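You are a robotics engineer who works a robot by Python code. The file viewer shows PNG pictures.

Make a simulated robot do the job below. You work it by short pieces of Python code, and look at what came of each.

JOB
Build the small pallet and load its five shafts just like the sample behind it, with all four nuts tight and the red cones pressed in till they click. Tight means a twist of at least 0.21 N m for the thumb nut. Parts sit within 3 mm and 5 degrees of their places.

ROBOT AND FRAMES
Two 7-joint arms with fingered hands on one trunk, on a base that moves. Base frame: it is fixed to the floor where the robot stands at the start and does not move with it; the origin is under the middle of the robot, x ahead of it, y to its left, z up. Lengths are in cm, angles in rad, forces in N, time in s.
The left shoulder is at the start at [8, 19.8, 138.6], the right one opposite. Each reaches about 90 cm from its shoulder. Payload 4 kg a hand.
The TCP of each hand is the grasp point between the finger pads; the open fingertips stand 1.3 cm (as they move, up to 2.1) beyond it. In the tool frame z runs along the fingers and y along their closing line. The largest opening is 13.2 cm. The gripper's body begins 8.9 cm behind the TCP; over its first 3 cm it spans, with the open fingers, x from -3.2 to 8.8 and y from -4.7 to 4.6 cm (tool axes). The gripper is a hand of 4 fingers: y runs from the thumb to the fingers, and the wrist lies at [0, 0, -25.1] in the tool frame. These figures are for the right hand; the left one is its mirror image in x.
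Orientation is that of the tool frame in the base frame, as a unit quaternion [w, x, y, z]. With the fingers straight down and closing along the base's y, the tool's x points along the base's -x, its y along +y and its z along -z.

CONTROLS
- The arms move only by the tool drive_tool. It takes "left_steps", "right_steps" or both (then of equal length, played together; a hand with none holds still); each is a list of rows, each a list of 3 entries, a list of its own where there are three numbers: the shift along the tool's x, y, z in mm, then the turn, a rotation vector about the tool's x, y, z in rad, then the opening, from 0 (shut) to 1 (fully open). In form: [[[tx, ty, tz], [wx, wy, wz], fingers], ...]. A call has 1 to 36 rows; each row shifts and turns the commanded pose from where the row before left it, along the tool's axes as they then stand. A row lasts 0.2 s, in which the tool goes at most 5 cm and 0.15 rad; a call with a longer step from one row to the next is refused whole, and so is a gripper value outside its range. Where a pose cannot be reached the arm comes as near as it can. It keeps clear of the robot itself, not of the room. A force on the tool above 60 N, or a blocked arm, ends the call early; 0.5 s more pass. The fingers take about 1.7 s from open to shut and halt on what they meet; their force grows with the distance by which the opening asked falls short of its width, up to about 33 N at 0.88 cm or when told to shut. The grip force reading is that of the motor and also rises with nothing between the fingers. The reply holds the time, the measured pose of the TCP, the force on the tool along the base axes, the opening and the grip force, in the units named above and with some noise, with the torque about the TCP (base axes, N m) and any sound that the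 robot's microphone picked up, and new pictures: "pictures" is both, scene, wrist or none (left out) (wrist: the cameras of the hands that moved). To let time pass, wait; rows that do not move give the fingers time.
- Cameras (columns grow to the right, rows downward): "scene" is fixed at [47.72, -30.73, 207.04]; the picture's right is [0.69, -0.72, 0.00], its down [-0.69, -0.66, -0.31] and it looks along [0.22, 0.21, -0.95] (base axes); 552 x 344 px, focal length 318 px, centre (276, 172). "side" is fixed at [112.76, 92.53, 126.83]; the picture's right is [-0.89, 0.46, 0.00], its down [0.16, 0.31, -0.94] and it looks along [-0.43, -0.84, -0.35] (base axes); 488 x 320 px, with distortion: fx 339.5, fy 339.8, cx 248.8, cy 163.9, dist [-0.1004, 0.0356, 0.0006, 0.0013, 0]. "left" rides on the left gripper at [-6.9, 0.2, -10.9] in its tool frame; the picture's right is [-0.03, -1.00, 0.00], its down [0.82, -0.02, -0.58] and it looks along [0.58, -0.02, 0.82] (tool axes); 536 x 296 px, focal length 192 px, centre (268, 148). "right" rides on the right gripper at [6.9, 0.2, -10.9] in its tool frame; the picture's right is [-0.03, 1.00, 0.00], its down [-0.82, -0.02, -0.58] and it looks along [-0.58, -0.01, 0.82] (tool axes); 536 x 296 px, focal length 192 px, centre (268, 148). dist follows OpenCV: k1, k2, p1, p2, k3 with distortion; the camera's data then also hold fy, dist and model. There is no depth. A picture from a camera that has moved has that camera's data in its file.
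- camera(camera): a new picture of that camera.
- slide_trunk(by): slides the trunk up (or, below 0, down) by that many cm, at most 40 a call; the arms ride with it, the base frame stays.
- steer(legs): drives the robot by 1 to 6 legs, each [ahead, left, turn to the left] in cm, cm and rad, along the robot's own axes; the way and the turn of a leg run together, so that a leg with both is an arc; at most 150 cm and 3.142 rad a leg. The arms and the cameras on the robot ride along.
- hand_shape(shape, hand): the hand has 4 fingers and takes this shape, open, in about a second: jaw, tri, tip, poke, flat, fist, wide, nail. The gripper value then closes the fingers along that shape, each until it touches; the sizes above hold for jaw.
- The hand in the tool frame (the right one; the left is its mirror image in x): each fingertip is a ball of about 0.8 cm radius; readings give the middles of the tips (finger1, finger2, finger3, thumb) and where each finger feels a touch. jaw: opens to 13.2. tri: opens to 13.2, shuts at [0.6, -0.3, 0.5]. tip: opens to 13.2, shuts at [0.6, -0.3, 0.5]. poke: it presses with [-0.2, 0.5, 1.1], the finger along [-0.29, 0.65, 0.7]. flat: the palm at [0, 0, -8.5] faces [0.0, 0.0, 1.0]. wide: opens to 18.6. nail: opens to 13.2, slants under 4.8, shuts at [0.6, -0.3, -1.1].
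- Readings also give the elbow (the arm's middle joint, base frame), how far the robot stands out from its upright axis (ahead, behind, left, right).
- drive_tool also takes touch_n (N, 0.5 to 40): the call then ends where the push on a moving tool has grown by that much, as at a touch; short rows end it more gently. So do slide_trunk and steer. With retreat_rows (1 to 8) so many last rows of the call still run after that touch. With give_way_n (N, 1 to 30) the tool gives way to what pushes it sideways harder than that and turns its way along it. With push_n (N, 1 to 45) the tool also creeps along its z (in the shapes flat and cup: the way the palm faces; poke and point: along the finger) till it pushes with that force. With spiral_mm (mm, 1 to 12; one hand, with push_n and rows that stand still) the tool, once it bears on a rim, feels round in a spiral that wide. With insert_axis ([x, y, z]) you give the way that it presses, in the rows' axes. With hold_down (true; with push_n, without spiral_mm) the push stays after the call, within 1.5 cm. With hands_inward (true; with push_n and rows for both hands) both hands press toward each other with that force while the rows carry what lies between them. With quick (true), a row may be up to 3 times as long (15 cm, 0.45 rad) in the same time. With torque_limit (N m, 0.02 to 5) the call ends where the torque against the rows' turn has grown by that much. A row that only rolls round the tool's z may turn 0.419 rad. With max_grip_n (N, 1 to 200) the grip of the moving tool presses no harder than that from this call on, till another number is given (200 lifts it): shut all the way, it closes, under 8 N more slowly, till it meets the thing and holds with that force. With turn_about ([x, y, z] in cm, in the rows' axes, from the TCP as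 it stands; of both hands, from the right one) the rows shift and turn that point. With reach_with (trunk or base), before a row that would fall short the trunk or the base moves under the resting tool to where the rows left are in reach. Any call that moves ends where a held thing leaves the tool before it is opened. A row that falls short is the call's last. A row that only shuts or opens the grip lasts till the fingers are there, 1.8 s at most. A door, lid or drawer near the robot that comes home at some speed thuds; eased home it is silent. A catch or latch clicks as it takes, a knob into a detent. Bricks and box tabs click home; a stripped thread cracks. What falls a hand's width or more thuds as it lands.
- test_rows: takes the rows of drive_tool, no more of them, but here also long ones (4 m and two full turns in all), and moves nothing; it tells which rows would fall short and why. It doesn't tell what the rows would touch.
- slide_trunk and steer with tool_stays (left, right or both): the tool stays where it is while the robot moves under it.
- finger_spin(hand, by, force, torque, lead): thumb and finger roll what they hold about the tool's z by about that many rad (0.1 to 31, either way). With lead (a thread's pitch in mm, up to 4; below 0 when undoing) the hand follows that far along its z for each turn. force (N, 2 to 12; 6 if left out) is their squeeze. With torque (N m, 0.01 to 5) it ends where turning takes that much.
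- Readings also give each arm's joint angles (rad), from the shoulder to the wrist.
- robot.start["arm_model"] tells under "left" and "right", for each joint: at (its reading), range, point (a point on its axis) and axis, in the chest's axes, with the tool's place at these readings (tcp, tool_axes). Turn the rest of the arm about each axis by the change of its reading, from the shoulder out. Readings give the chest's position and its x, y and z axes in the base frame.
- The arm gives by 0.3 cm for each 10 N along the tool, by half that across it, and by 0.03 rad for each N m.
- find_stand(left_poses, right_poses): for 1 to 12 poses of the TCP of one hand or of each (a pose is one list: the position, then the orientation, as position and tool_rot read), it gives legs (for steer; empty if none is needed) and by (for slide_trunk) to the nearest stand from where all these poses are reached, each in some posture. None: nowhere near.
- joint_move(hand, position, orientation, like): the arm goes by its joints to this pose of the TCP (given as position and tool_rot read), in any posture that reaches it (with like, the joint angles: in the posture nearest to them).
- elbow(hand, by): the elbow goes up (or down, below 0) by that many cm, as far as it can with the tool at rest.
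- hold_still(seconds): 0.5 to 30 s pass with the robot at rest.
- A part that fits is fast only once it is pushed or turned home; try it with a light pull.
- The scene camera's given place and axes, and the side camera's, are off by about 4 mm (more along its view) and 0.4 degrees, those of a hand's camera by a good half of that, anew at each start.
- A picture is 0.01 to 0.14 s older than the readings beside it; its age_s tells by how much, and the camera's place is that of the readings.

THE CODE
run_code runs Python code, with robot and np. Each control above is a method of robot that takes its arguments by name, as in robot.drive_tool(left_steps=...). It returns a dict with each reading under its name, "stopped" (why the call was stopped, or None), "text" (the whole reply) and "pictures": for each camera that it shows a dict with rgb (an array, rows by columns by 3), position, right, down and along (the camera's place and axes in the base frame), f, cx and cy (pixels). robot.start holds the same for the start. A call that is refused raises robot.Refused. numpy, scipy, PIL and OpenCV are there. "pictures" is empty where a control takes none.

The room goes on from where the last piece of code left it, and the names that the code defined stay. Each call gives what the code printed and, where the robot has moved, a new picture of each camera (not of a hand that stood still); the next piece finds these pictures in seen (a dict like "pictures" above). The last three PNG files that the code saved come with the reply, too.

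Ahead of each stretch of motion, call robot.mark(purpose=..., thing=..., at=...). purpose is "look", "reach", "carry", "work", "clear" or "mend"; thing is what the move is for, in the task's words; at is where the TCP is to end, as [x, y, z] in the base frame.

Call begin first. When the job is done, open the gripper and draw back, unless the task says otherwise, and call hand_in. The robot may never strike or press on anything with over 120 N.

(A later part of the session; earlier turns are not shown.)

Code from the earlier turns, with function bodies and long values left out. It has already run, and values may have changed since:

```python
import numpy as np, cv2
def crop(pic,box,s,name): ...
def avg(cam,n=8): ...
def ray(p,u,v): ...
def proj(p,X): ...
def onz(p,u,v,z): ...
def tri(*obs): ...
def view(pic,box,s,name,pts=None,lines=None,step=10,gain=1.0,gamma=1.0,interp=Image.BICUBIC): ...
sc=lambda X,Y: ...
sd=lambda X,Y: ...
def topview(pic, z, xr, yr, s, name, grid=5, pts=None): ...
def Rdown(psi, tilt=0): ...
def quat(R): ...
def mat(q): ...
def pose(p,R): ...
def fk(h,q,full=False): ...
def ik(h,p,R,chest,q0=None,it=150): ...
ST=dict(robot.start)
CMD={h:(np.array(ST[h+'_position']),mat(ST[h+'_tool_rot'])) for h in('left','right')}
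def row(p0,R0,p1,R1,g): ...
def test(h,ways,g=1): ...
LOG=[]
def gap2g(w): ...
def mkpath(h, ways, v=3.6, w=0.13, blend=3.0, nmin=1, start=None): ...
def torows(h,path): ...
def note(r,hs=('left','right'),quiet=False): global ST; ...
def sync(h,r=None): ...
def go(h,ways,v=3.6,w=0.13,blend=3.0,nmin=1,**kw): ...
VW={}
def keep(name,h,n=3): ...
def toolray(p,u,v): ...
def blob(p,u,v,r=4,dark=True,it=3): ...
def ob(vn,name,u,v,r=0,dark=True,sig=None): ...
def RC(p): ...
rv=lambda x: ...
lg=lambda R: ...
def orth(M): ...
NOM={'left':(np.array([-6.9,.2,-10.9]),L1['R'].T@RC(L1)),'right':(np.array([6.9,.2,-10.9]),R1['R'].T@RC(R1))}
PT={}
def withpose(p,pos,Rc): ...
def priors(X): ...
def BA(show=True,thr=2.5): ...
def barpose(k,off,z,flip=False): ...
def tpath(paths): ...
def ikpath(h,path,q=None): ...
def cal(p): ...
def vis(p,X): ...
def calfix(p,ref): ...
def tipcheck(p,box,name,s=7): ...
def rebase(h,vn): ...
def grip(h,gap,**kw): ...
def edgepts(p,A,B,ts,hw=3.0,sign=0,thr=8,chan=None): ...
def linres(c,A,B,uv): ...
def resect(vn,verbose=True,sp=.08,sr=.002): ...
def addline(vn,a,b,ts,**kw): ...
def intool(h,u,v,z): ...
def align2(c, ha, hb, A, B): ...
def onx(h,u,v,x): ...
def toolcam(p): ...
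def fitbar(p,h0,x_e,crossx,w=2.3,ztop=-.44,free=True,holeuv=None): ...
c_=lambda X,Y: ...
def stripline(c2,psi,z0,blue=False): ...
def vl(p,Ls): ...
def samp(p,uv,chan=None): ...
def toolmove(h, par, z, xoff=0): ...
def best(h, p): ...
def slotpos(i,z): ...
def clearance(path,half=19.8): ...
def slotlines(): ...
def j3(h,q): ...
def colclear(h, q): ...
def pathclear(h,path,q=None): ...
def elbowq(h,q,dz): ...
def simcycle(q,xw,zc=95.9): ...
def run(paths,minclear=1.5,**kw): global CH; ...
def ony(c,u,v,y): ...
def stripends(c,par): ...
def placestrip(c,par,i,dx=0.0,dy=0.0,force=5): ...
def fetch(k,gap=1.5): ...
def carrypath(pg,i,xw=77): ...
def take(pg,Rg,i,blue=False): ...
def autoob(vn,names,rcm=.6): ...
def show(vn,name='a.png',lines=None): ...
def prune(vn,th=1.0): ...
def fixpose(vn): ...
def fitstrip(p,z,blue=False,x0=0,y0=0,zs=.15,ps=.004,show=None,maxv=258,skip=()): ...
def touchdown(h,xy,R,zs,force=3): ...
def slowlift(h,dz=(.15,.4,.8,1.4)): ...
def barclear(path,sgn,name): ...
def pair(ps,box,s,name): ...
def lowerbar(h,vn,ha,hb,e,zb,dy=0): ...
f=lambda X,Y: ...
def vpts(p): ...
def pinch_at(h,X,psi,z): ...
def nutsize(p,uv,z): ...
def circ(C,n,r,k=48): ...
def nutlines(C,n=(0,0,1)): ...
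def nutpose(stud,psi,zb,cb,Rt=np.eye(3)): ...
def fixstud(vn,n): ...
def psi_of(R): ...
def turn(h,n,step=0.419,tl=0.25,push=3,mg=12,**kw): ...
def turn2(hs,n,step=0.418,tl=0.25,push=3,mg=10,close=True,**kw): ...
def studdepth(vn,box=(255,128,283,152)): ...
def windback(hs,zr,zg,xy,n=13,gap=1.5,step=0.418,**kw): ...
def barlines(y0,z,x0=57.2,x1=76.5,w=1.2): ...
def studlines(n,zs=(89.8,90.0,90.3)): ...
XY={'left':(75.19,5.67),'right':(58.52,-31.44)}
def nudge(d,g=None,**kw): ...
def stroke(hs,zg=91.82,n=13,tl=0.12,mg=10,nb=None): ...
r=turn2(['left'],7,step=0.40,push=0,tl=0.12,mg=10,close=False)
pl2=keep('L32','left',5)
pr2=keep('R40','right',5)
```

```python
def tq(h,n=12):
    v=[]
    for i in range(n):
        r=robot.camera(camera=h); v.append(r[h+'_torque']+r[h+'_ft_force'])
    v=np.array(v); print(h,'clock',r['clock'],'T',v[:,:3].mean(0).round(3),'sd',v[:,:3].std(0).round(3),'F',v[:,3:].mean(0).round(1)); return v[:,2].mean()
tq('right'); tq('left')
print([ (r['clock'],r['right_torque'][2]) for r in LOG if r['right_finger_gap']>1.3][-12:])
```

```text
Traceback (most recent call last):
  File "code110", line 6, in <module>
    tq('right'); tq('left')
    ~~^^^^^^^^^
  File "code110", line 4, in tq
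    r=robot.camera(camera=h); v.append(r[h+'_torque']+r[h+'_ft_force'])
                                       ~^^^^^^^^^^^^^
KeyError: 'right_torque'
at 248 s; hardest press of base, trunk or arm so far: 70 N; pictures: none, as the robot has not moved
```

```python
n0=len(LOG)
r=stroke(['left'],zg=91.85)
print([(q['clock'],q['right_torque'][2]) for q in LOG[n0-2:]])
print([ (q['clock'],q['right_torque'][2]) for q in LOG if q['right_finger_gap']>1.3][-12:])
pl2=keep('L33','left',5)
pair([pl2],(213,90,323,180),6.5,'b.png')
```

```text
[[-1.81, 1.43, 0.56], [1.87, 1.72, 0.53], [1.75, -1.59, 0.46], [-1.8, -1.72, 0.46]] None
left open [75.2, 5.56, 92.0] 1.51
left closed [75.23, 5.6, 91.95] [-1.7, 3.1, -0.4] [[-1.78, 0.74, 0.31], [1.78, 0.74, 0.44], [1.8, -0.89, 0.49], [-1.89, -0.48, 0.4]] 9.7
left t 258.5 p [75.11  5.57 91.9 ] dcmd [0. 0. 0.] drot(mrad) [0. 0. 0.] F [-0.6, 1.8, -0.1] T [-0.06, -0.09, 0.17] gap 0.01 grip 10.2
STOPPED stopped in row 13 (left hand): the torque grew by the amount asked; the commanded pose is now the measured one
{'left_touch': [None, None, None, [-1.7, 0.03, 0.18]], "left joints allow a turn about the tool's z of": [0.524, -6.109], 'hardest press of base, trunk or arm so far': '70 N', 'stops so far': 1, 'stopped in row 13 (left hand)': 'the torque grew by the amount asked; the commanded pose is now the measured one'}
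left dz -0.05 turned 5.33 psi -0.25 [[-1.82, 0.88, 0.66], [1.82, 0.08, 0.33], [1.73, -0.7, 0.51], [-1.94, 0.37, 0.09]] [-0.012, -0.454, 1.108, 1.169, 2.309, 2.3, -2.649]
[(246.4, 0.22), (248.3, 0.25), (253.3, 0.23), (255.2, 0.19), (258.5, 0.24)]
[(154.4, 0.04), (155.3, -0.05), (160.9, 0.04), (162.0, -0.02), (163.3, 0.02), (165.2, -0.02), (166.1, 0.02), (186.5, 0.01), (189.7, 0.02), (221.7, 0.01), (230.1, 0.0), (240.4, 0.01)]
L33 cam in tool [ -6.9    0.37 -10.79] [[-0.0278, -0.9996, 0.0006], [0.8153, -0.023, -0.5786], [0.5783, -0.0157, 0.8156]]
at 258 s; hardest press of base, trunk or arm so far: 70 N; pictures: scene, left, side, b.png
```

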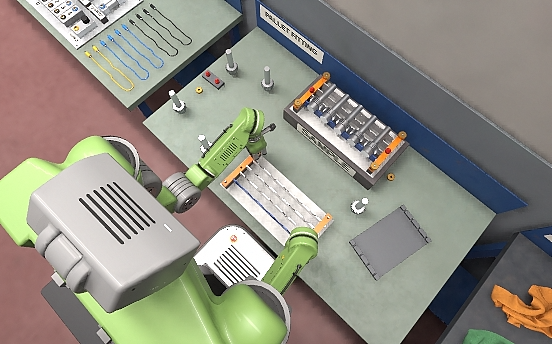

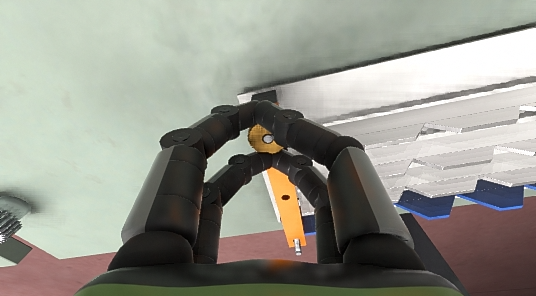

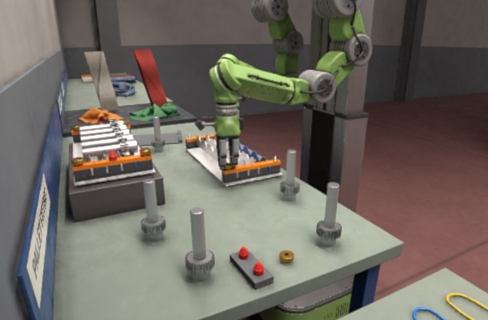

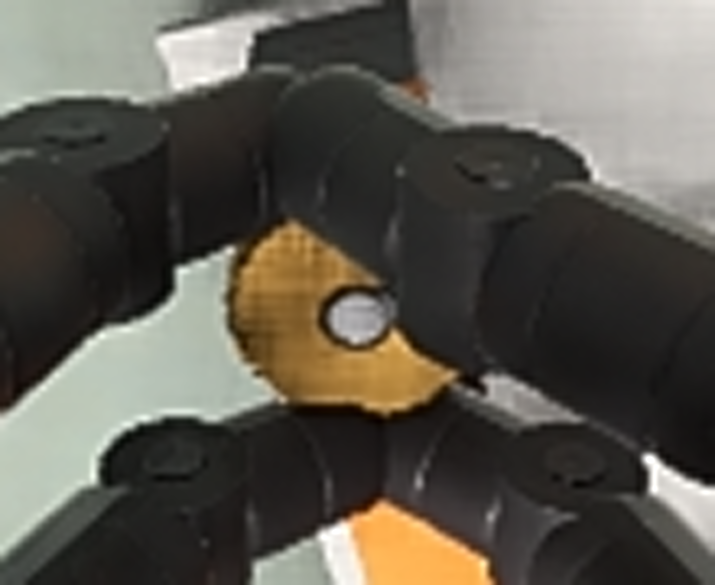

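```python
robot.mark(purpose='work',thing='back left thumb nut: tighten',at=[75.19,5.67,91.85])
r=turn2(['left'],12,step=0.035,push=0,tl=0.2,mg=14,close=False)
print(r['right_torque'])
pl2=keep('L34','left',5)
pair([pl2],(213,90,323,180),6.5,'b.png')
```

```text
left t 263.2 p [75.29  5.73 91.98] dcmd [0. 0. 0.] drot(mrad) [0. 0. 0.] F [0.5, 7.1, 1.8] T [-0.03, -0.03, 0.3] gap 0.01 grip 14.3
{'left_touch': [None, [1.48, 0.08, 0.37], None, [-1.66, 0.35, 0.4]], "left joints allow a turn about the tool's z of": [0.0, -6.283], 'hardest press of base, trunk or arm so far': '70 N', 'stops so far': 1}
left dz 0.08 turned 0.41 psi -0.66 [[-1.71, 0.95, 0.58], [1.81, -0.05, 0.19], [1.73, -0.7, 0.51], [-1.98, 0.48, 0.02]] [-0.014, -0.508, 1.227, 1.054, 2.356, 2.213, -3.005]
[0.01, 0.0, 0.2]
L34 cam in tool [ -6.8    0.33 -10.82] [[-0.0232, -0.9997, -0.0003], [0.8172, -0.0187, -0.576], [0.5757, -0.0136, 0.8175]]
at 263 s; hardest press of base, trunk or arm so far: 70 N; pictures: scene, left, side, b.png
```

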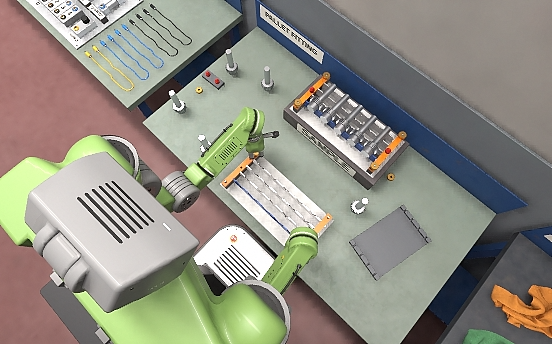

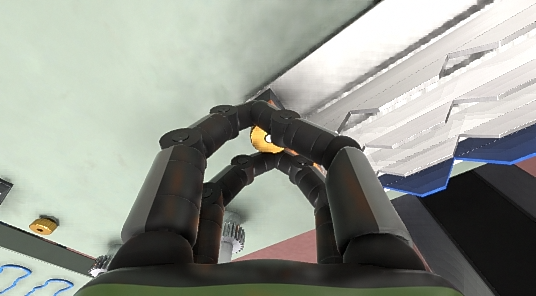

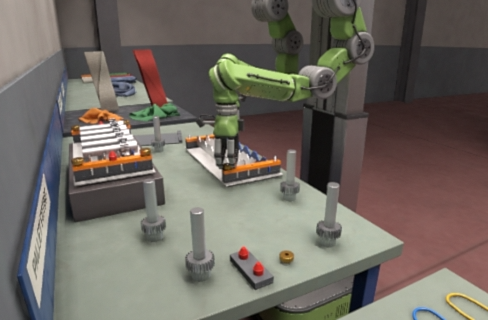

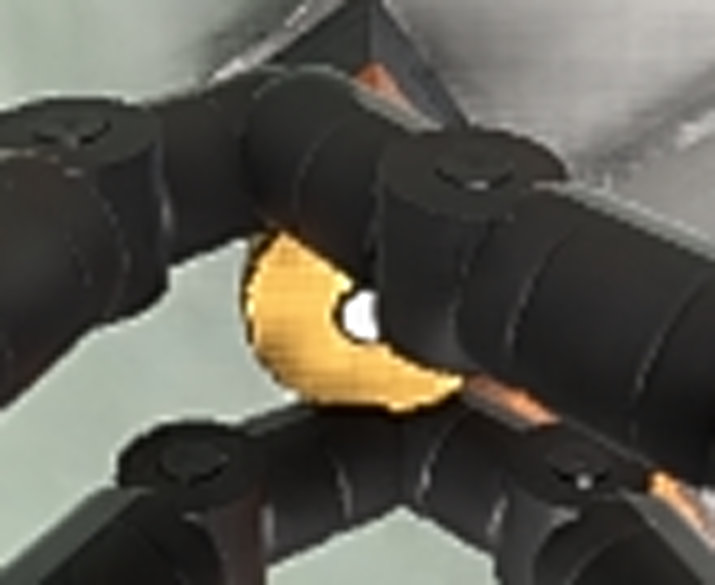

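```python
robot.mark(purpose='work',thing='front right thumb nut: tighten',at=[58.54,-31.42,91.75])
r=turn2(['right'],5,step=0.03,push=0,tl=0.2,mg=14,close=False)
print(r['left_torque'])
```

```text
right t 264.3 p [ 58.48 -31.2   91.74] dcmd [0. 0. 0.] drot(mrad) [0. 0. 0.] F [0.2, 0.2, 1.9] T [-0.02, 0.01, 0.15] gap 0.0 grip 13.9
STOPPED stopped in row 3 (right hand): the torque grew by the amount asked; the commanded pose is now the measured one
{'left_touch': [None, [1.64, -0.13, 0.48], None, [-1.75, 0.4, 0.36]], "right joints allow a turn about the tool's z of": [2.618, -3.665], 'hardest press of base, trunk or arm so far': '70 N', 'stops so far': 1, 'stopped in row 3 (right hand)': 'the torque grew by the amount asked; the commanded pose is now the measured one'}
right dz -0.01 turned 0.03 psi 0.2 [[1.79, 0.05, 0.41], [-1.78, 0.47, 0.61], [-1.77, -0.11, 0.28], [2.0, -0.68, 0.32]] [-0.11, -0.613, 0.391, 2.183, 2.084, 2.592, 0.426]
[-0.02, -0.03, 0.29]
at 264 s; hardest press of base, trunk or arm so far: 70 N; pictures: scene, side
```

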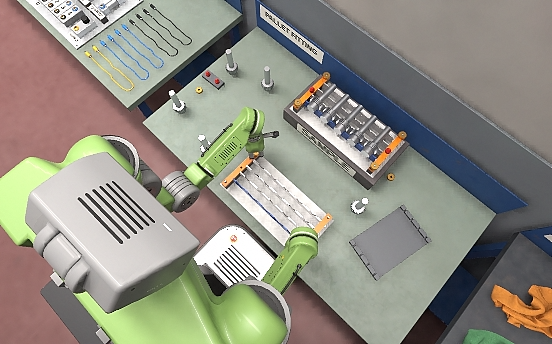

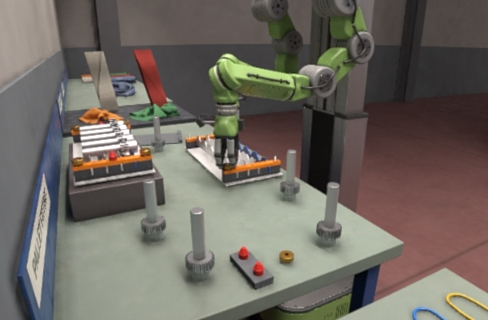

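```python
r=robot.drive_tool(right_steps=[[[0,0,0],[0,0,0.02],0]]*3+[[[0,0,0],[0,0,0],0]]*2,max_grip_n=14); sync('right',r); note(r,['right']); print(r['right_fingertips'],r['left_torque'])
```

```text
right t 265.3 p [ 58.49 -31.2   91.73] dcmd [0. 0. 0.] drot(mrad) [0. 0. 0.] F [-1.0, 0.2, 1.7] T [0.0, 0.14, 0.47] gap 0.0 grip 13.4
{'left_mean force': [-0.14, 2.6, -0.18], 'left_touch': [None, [1.49, -0.05, 0.35], None, [-1.76, 0.39, 0.28]], 'right_mean force': [-0.1, 0.3, 2.04], 'right_touch': [[1.47, -0.02, 0.72], None, [-1.45, -0.26, 0.58], None], "right joints allow a turn about the tool's z of": [2.618, -3.84], 'hardest press of base, trunk or arm so far': '70 N', 'stops so far': 1}
[[1.75, -0.08, 0.39], [-1.78, 0.47, 0.61], [-1.77, -0.11, 0.28], [2.0, -0.68, 0.32]] [0.0, 0.0, 0.28]
at 265 s; hardest press of base, trunk or arm so far: 70 N; pictures: scene, right, side
```

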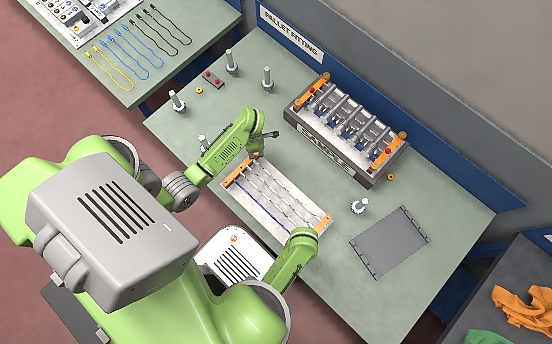

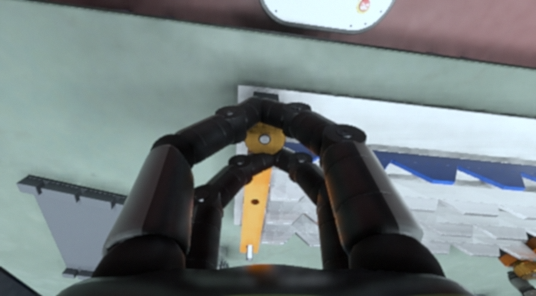

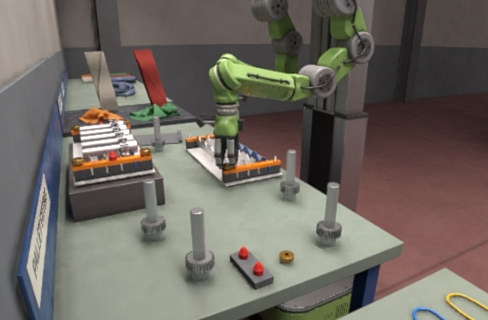

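```python
robot.mark(purpose='clear',thing='tightened thumb nuts',at=[75.2,5.7,94.5])
sync('left'); 
paths={}
for h in ['left','right']:
    p,R=CMD[h]; g=gap2g(1.7); p=p.copy()
    R2=Rdown(psi_of(R)+(0.14 if h=='left' else 0))
    paths[h]=[(p,R,g),(p+[0,0,.6],R,g),(p+[0,0,1.8],R2,gap2g(2.2)),(p+[0,0,3.2 if h=='left' else 4.2],R2,gap2g(3.0))]
r=run(paths,check=False,pics=None)
pl=keep('L35','left',5); pr=keep('R41','right',5)
pair([pl,pr],(213,70,323,170),6.5,'a.png')
PT['n1']
```

```text
left t 267.4 p [75.24  5.75 95.26] dcmd [-0.06 -0.01  0.06] drot(mrad) [ -4.  -1. -12.] F [0.4, -0.3, 0.7] T [0.01, 0.01, -0.02] gap 2.89 grip 0.0
right t 267.4 p [ 58.47 -31.    96.02] dcmd [-0.02  0.2   0.09] drot(mrad) [  2.  -4. -10.] F [0.1, 0.9, 0.6] T [-0.01, 0.02, -0.02] gap 2.95 grip 0.0
{"left joints allow a turn about the tool's z of": [0.175, -6.283], "right joints allow a turn about the tool's z of": [2.618, -3.665], 'hardest press of base, trunk or arm so far': '70 N', 'stops so far': 1}
L35 cam in tool [ -7.04   0.25 -10.75] [[-0.0257, -0.9997, 0.0001], [0.8154, -0.021, -0.5787], [0.5785, -0.0148, 0.8155]]
R41 cam in tool [  6.96   0.05 -10.89] [[-0.0246, 0.9997, -0.0002], [-0.817, -0.0202, -0.5764], [-0.5761, -0.014, 0.8173]]
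at 267 s; hardest press of base, trunk or arm so far: 70 N; pictures: scene, right, left, side, a.png
```

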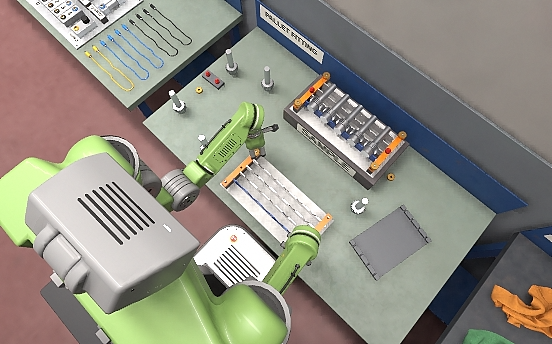

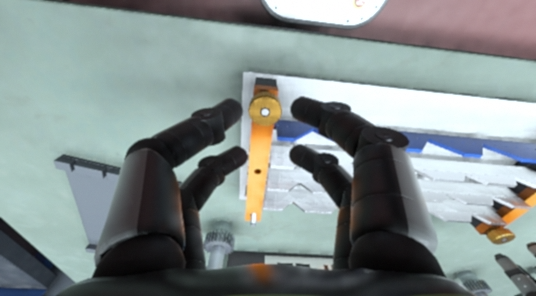

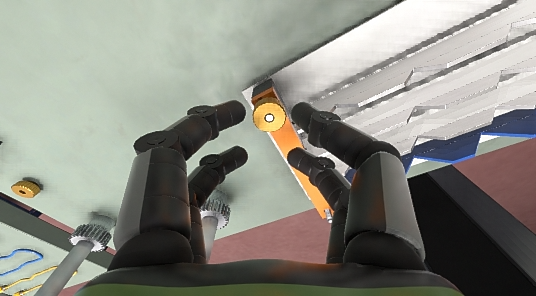

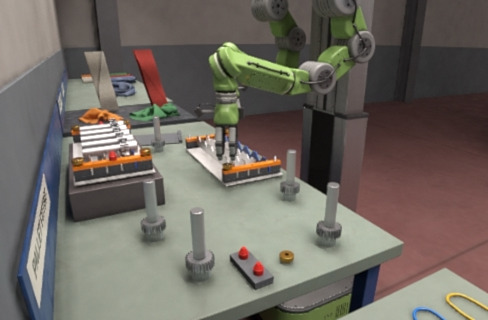

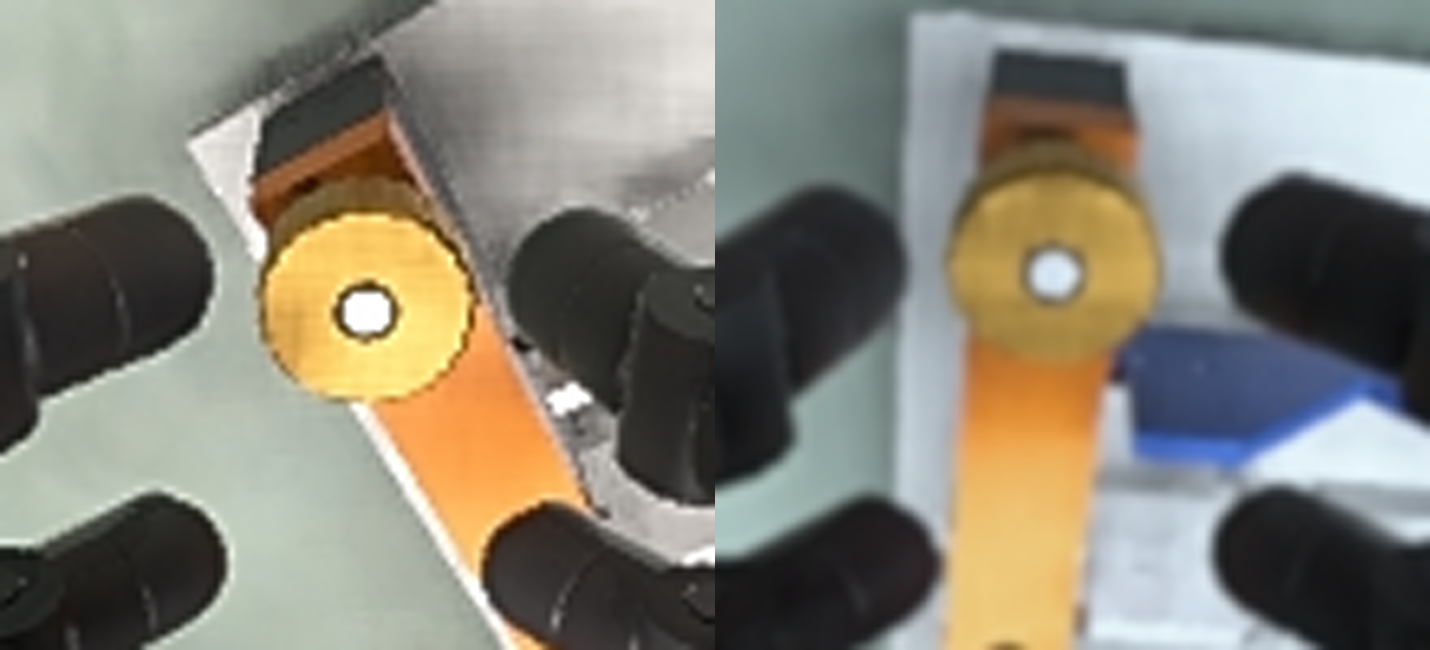

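```python
n1=PT['n1']
ways=[((80,20,95),Rdown(0.5),gap2g(3.0)),((79.9,41,93),Rdown(1.8),gap2g(2.8)),((n1[0],n1[1],89.3),Rdown(2.2),gap2g(2.6))]
path=mkpath('left',ways,v=3.6,w=0.14); print(len(path),pathclear('left',path)); print(tpath({'left':path}))
robot.mark(purpose='reach',thing='thumb nut at the left edge of the bench',at=[n1[0],n1[1],86.6])
r=run({'left':path},pics=None)
p=keep('L36','left',5); c=cal(p)
view(c,(0,0,536,296),2.7,'a.png',step=20,pts=[PT['c1'],PT['c2']],lines=nutlines(np.r_[n1[:2],85.0]))
view(c,(203,60,333,160),9,'b.png',gamma=0.7,lines=nutlines(np.r_[n1[:2],85.0]))
```

```text
22 (np.float64(2.7), 0, np.float64(0.0002), array([ 0.76,  0.69,  0.24,  0.6 ,  2.55,  1.85, -0.72]), np.float64(115.2))
every row is in reach
left t 272.1 p [80.15 45.43 89.35] dcmd [0.24 0.05 0.05] drot(mrad) [ 1.  6. -5.] F [0.8, -0.5, 0.9] T [-0.01, -0.07, 0.0] gap 2.58 grip 0.0
{"left joints allow a turn about the tool's z of": [2.269, -3.665], 'hardest press of base, trunk or arm so far': '70 N', 'stops so far': 1}
L36 cam in tool [ -6.91   0.11 -10.83] [[-0.0252, -0.9997, -0.0026], [0.8167, -0.019, -0.5768], [0.5765, -0.0167, 0.8169]]
at 272 s; hardest press of base, trunk or arm so far: 70 N; pictures: scene, left, side, a.png, b.png
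```

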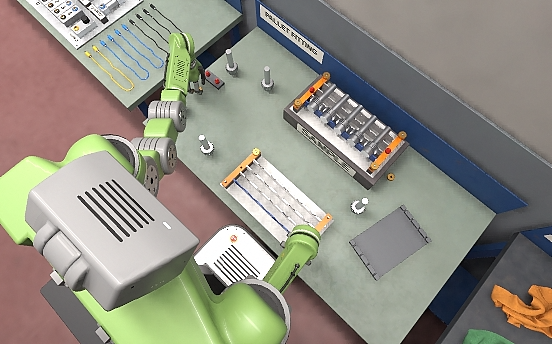

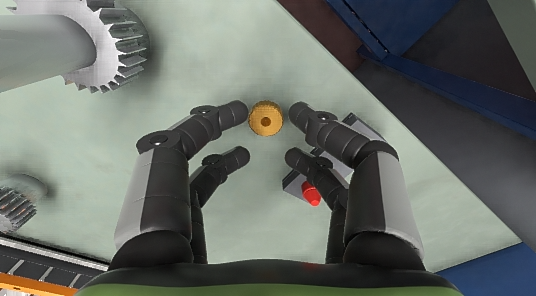

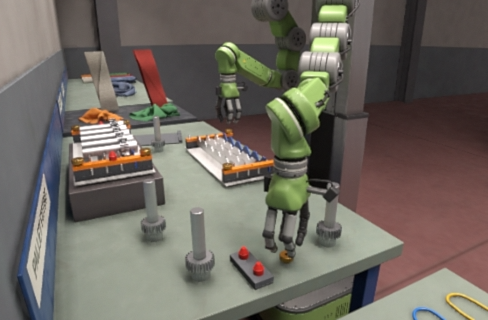

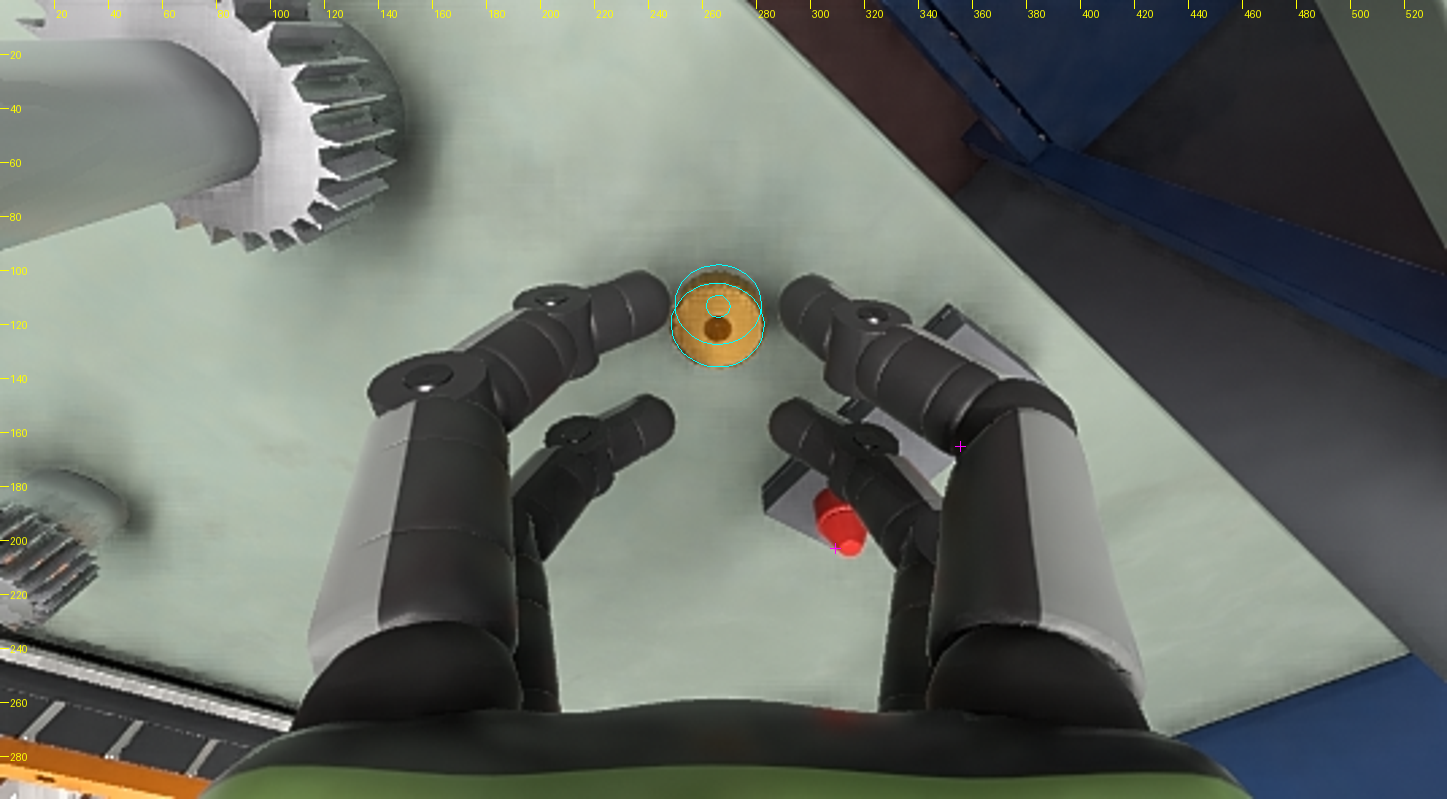

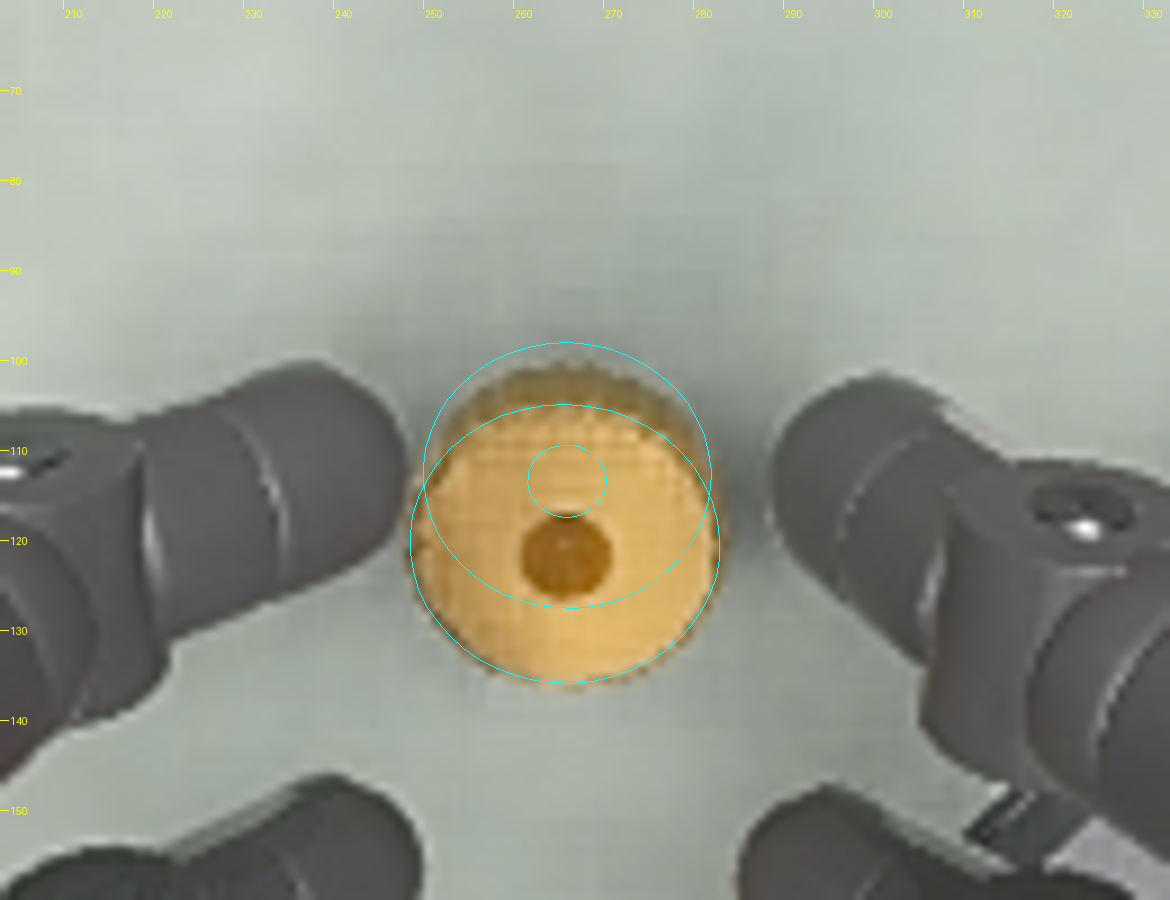

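```python
X=intool('left',265.8,121.6,89.35-86.48); print(X)
d=p['R']@np.r_[X[:2],0]; print(d)
p0,R0=CMD['left']; tgt=p0+d; 
path=[(np.r_[tgt[:2],z],R0,gap2g(g)) for z,g in [(88.6,2.4),(87.6,2.2),(86.9,2.0),(86.55,2.0)]]
r=run({'left':path},check=False,pics=None,touch_n=8)
p=keep('L37','left',4); c=cal(p)
view(c,(203,90,333,180),9,'b.png',gamma=0.7,lines=nutlines(np.r_[p['tcp'][:2],85.0]))
view(c,(0,0,536,296),2.7,'a.png',step=20,pts=[PT['c1'],PT['c2']])
```

```text
[-0.07  0.21  2.87]
[-0.21 -0.07  0.  ]
left t 273.7 p [80.03 45.39 86.61] dcmd [0.34 0.09 0.06] drot(mrad) [  5.   4. -10.] F [0.2, 0.4, -0.7] T [0.03, 0.0, 0.0] gap 1.93 grip 0.0
{"left joints allow a turn about the tool's z of": [2.443, -3.665], 'hardest press of base, trunk or arm so far': '70 N', 'stops so far': 1}
L37 cam in tool [ -6.93   0.21 -10.81] [[-0.027, -0.9995, 0.0004], [0.8155, -0.0222, -0.5784], [0.5783, -0.0153, 0.8157]]
at 274 s; hardest press of base, trunk or arm so far: 70 N; pictures: scene, left, side, b.png, a.png
```

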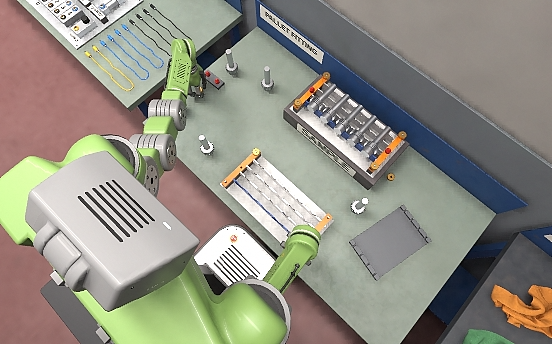

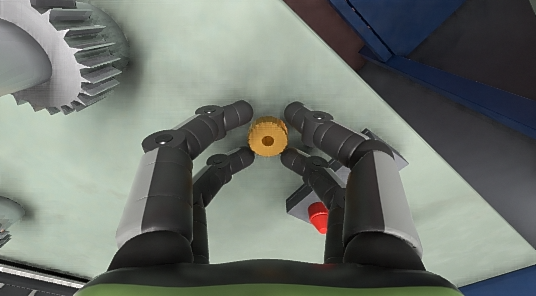

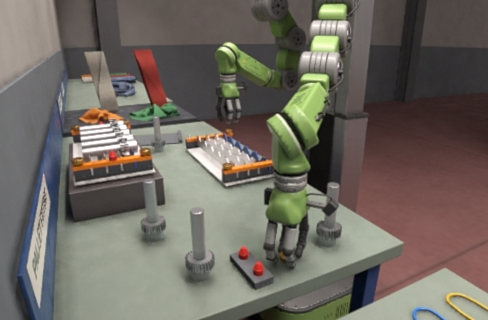

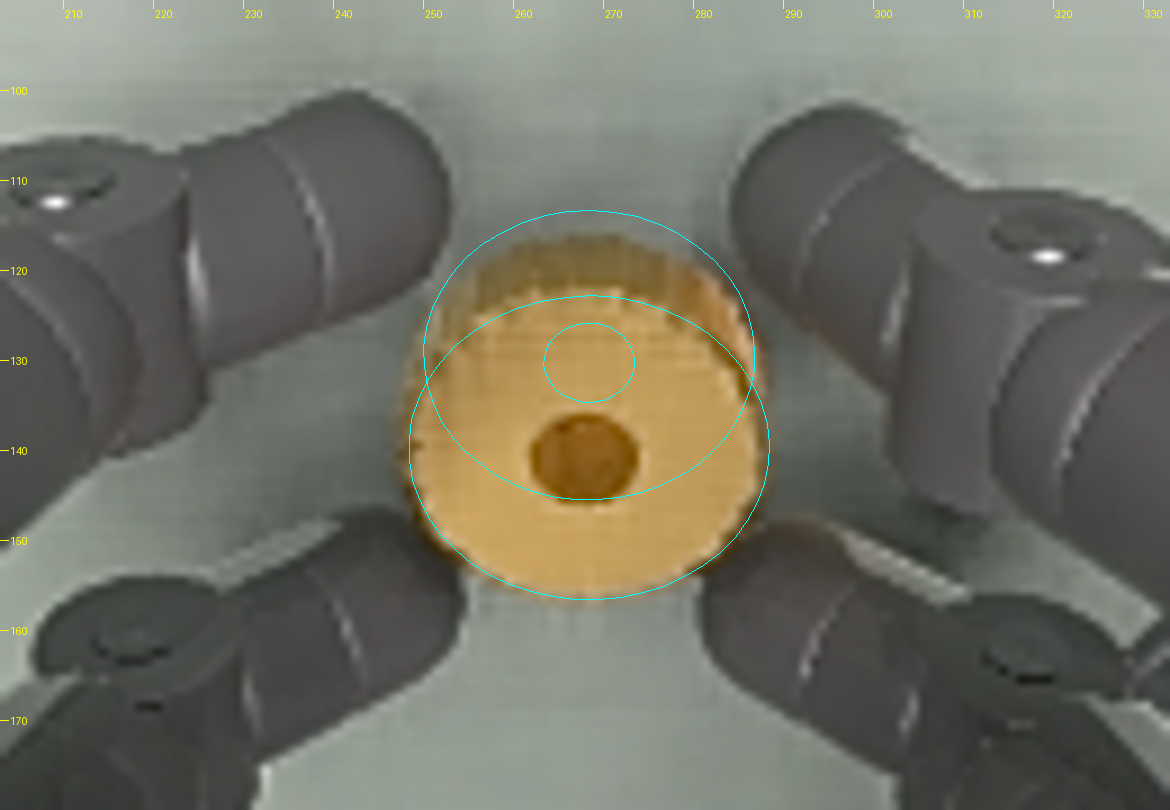

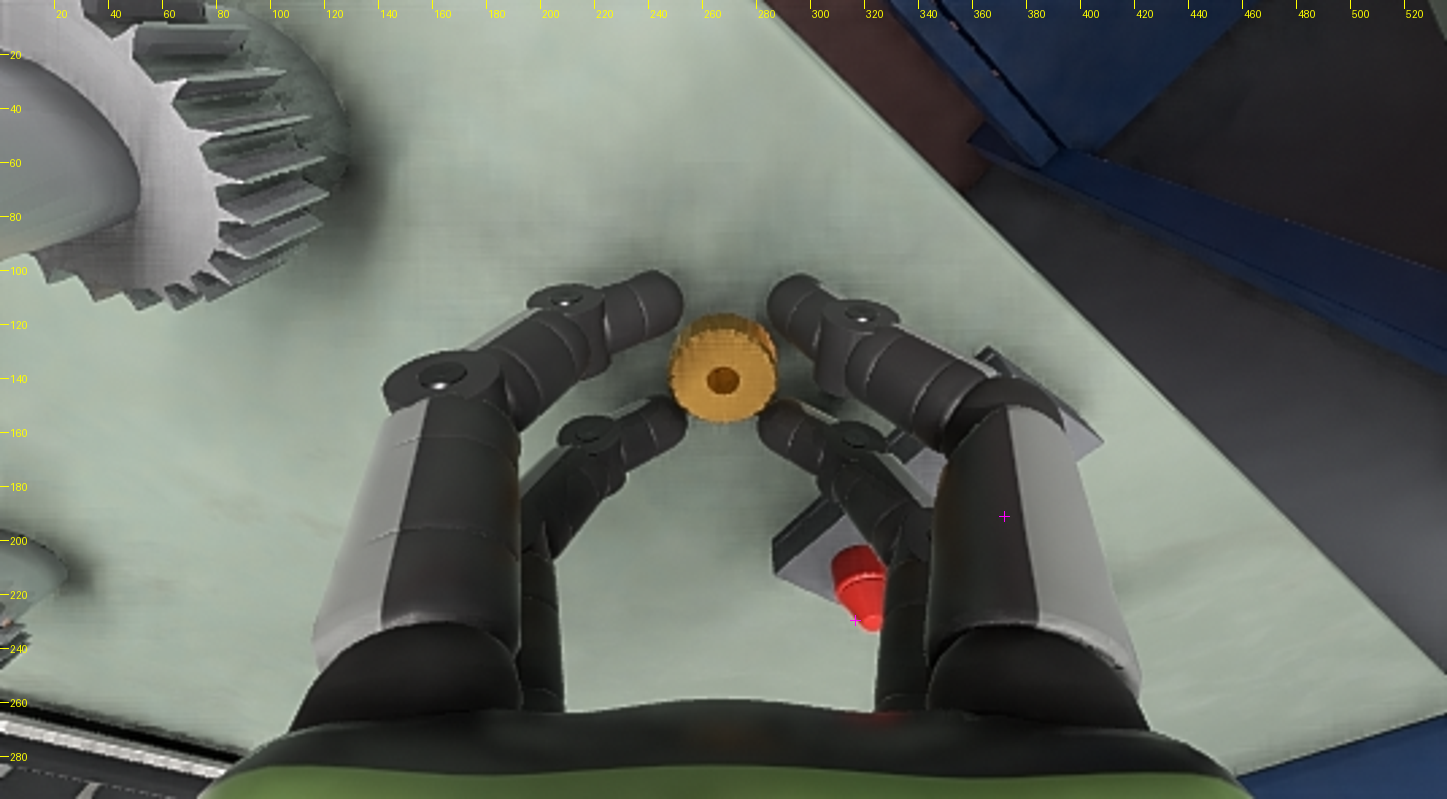

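```python
r=grip('left',0,max_grip_n=4); print(r['left_fingertips'],r.get('left_touch'))
p=keep('L38','left',4); c=cal(p)
view(c,(203,90,333,180),9,'b.png',gamma=0.7,lines=nutlines(np.r_[p['tcp'][:2],85.0]))
tFL=PT['tFL']
path=slowlift('left')
ways=[((79.9,44.5,94.5),Rdown(2.35)),((78,26,95.5),Rdown(3.3)),((71,7,95.5),Rdown(4.3)),((59.5,5.6,95.0),Rdown(5.05)),((tFL[0],tFL[1],93.75),Rdown(5.1))]
path+=mkpath('left',ways,v=3.2,w=0.14,blend=2.0,start=(path[-1][0],path[-1][1]))
print(len(path),pathclear('left',path)); print(tpath({'left':path}))
o=ikpath('left',path); print([round(colclear('left',q),1) for q,_,_ in o])
def camnear(h,path,names=('s1','s2','s3','s4','s5')):
    out=[]
    for P,R,g in path:
        pts=[(P+R@np.array(x),rad) for x,rad in [(NOM[h][0],3.2),((0,0,-4.3),6.3),((0,0,0),4.0),((0,0,-10),5.5),((0,0,-17),5)]]
        out.append(min(np.hypot(np.hypot(*(X[:2]-PT[n][:2])),max(0,X[2]-98.7))-rad-1.1 for X,rad in pts for n in names))
    return np.round(out,1)
print(camnear('left',path))
```

```text
left t 275.0 p [80.15 45.41 86.44] dcmd [ 0.46  0.11 -0.11] drot(mrad) [  5.   4. -10.] F [-0.4, 0.0, -0.6] T [-0.01, 0.03, 0.02] gap 0.03 grip 3.3
{'left_mean force': [-0.27, -0.02, 0.37], 'left_touch': [[-1.28, 0.48, 0.49], [1.25, 0.44, 0.5], [1.3, -0.55, 0.46], [-1.42, -0.43, 0.51]], 'right_mean force': [0.01, -0.04, -0.22], "left joints allow a turn about the tool's z of": [2.443, -3.665], 'hardest press of base, trunk or arm so far': '70 N', 'stops so far': 1}
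[[-1.73, 0.91, 0.51], [1.79, 0.81, 0.57], [1.81, -0.86, 0.49], [-1.85, -0.69, 0.46]] [[-1.28, 0.48, 0.49], [1.25, 0.44, 0.5], [1.3, -0.55, 0.46], [-1.42, -0.43, 0.51]]
L38 cam in tool [ -7.09   0.26 -10.83] [[-0.0266, -0.9996, -0.0012], [0.8154, -0.021, -0.5785], [0.5783, -0.0162, 0.8157]]
27 (np.float64(2.2), 24, np.float64(0.0002), array([-0.04, -0.58,  0.37,  2.25,  1.91,  2.79,  2.34]), np.float64(108.3))
every row is in reach
[np.float64(21.6), np.float64(21.5), np.float64(21.4), np.float64(21.2), np.float64(20.7), np.float64(20.0), np.float64(19.0), np.float64(17.6), np.float64(16.2), np.float64(15.1), np.float64(14.0), np.float64(13.0), np.float64(12.2), np.float64(11.1), np.float64(10.0), np.float64(9.0), np.float64(8.1), np.float64(7.2), np.float64(6.4), np.float64(5.2), np.float64(4.2), np.float64(3.2), np.float64(2.5), np.float64(2.2), np.float64(2.2), np.float64(2.3), np.float64(2.5)]
[3.9 3.9 3.9 3.9 3.9 4.  4.  4.2 4.7 6.4 8.1 9.3 7.4 6.3 5.5 4.8 4.8 5.4 6.5 8.1 8.9 8.4 8.2 8.3 8.7 9.3 9.5]
at 275 s; hardest press of base, trunk or arm so far: 70 N; pictures: scene, left, side, b.png
```

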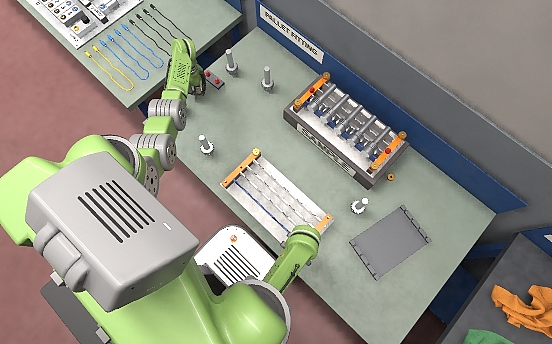

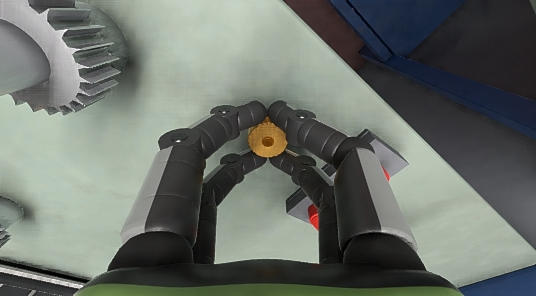

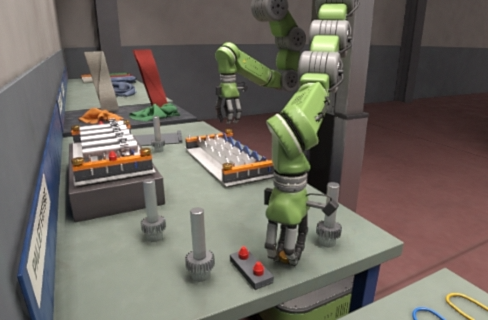

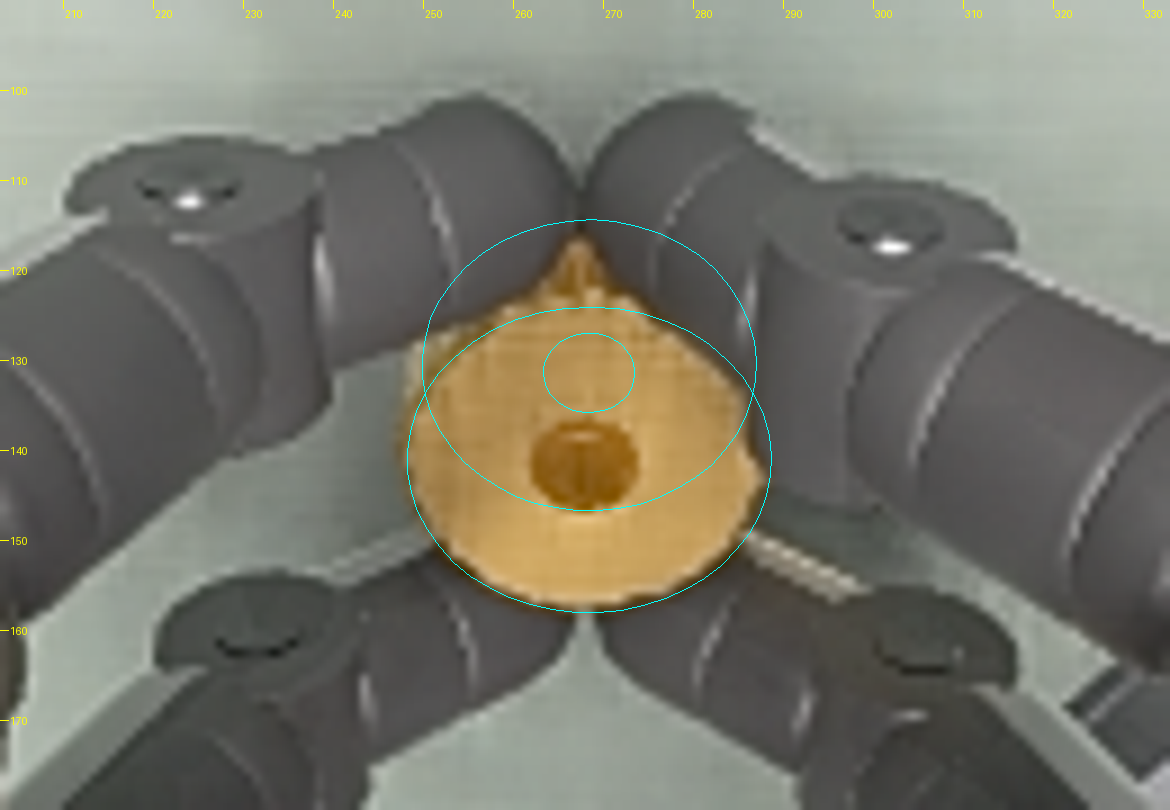

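```python
cbL=intool('left',267.9,141.5,0.08); cbL[2]=1.55; print(cbL)
path=slowlift('left')
ways=[((79.9,44.5,94.5),Rdown(2.35)),((78,25,95.5),Rdown(3.3)),((71,4.5,95.5),Rdown(4.3)),((60,4.8,95.0),Rdown(5.05)),((tFL[0]-.1,tFL[1]-.05,93.75),Rdown(5.1))]
path+=mkpath('left',ways,v=3.2,w=0.14,blend=2.0,start=(path[-1][0],path[-1][1]))
o=ikpath('left',path); print(np.round([colclear('left',q) for q,_,_ in o],1))
robot.mark(purpose='carry',thing='thumb nut to the front left stud',at=[58.61,5.7,93.1])
r=run({'left':path},pics=None)
print(r['left_fingertips'],r.get('left_touch'),colclear('left',np.array(ST['left_joint angles'])))
p=keep('L39','left',5); c=cal(p)
view(c,(0,0,536,296),2.7,'a.png',step=20,pts=[PT['hL'],PT['pFL'],PT['tFL'],PT['tBL']],lines=barlines(5.69,90.0,56.95,76.85)+[[PT['pFL'],PT['pFL']+[0,-12,0]]])
view(c,(203,90,333,180),9,'b.png',gamma=0.7,lines=nutlines(p['tcp']+p['R']@cbL))
```

```text
[0.01 0.04 1.55]
[21.6 21.5 21.4 21.2 20.8 20.  19.1 17.7 16.3 15.1 14.  13.1 12.2 11.2 10.1  9.1  8.2  7.3  6.5  5.4  4.8  4.1  3.4  3.1  2.9  2.9  2.7  2.4]
left t 282.0 p [58.45  5.77 93.68] dcmd [-0.06  0.12 -0.07] drot(mrad) [ 1.  9. -6.] F [1.4, 0.3, 0.0] T [0.01, -0.01, 0.02] gap 0.01 grip 3.2
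{'left_touch': [[-1.44, 0.39, 0.59], [1.27, 0.52, 0.47], [1.29, -0.57, 0.54], [-1.33, -0.34, 0.46]], "left joints allow a turn about the tool's z of": [5.76, -0.698], 'hardest press of base, trunk or arm so far': '70 N', 'stops so far': 1}
[[-1.89, 0.78, 0.51], [1.83, 0.73, 0.48], [1.81, -0.86, 0.49], [-1.9, -0.59, 0.46]] [[-1.44, 0.39, 0.59], [1.27, 0.52, 0.47], [1.29, -0.57, 0.54], [-1.33, -0.34, 0.46]] 2.413005005039233
L39 cam in tool [ -6.86   0.15 -10.79] [[-0.0243, -0.9997, 0.0001], [0.8166, -0.0197, -0.5768], [0.5766, -0.014, 0.8169]]
at 282 s; hardest press of base, trunk or arm so far: 70 N; pictures: scene, left, side, a.png, b.png
```

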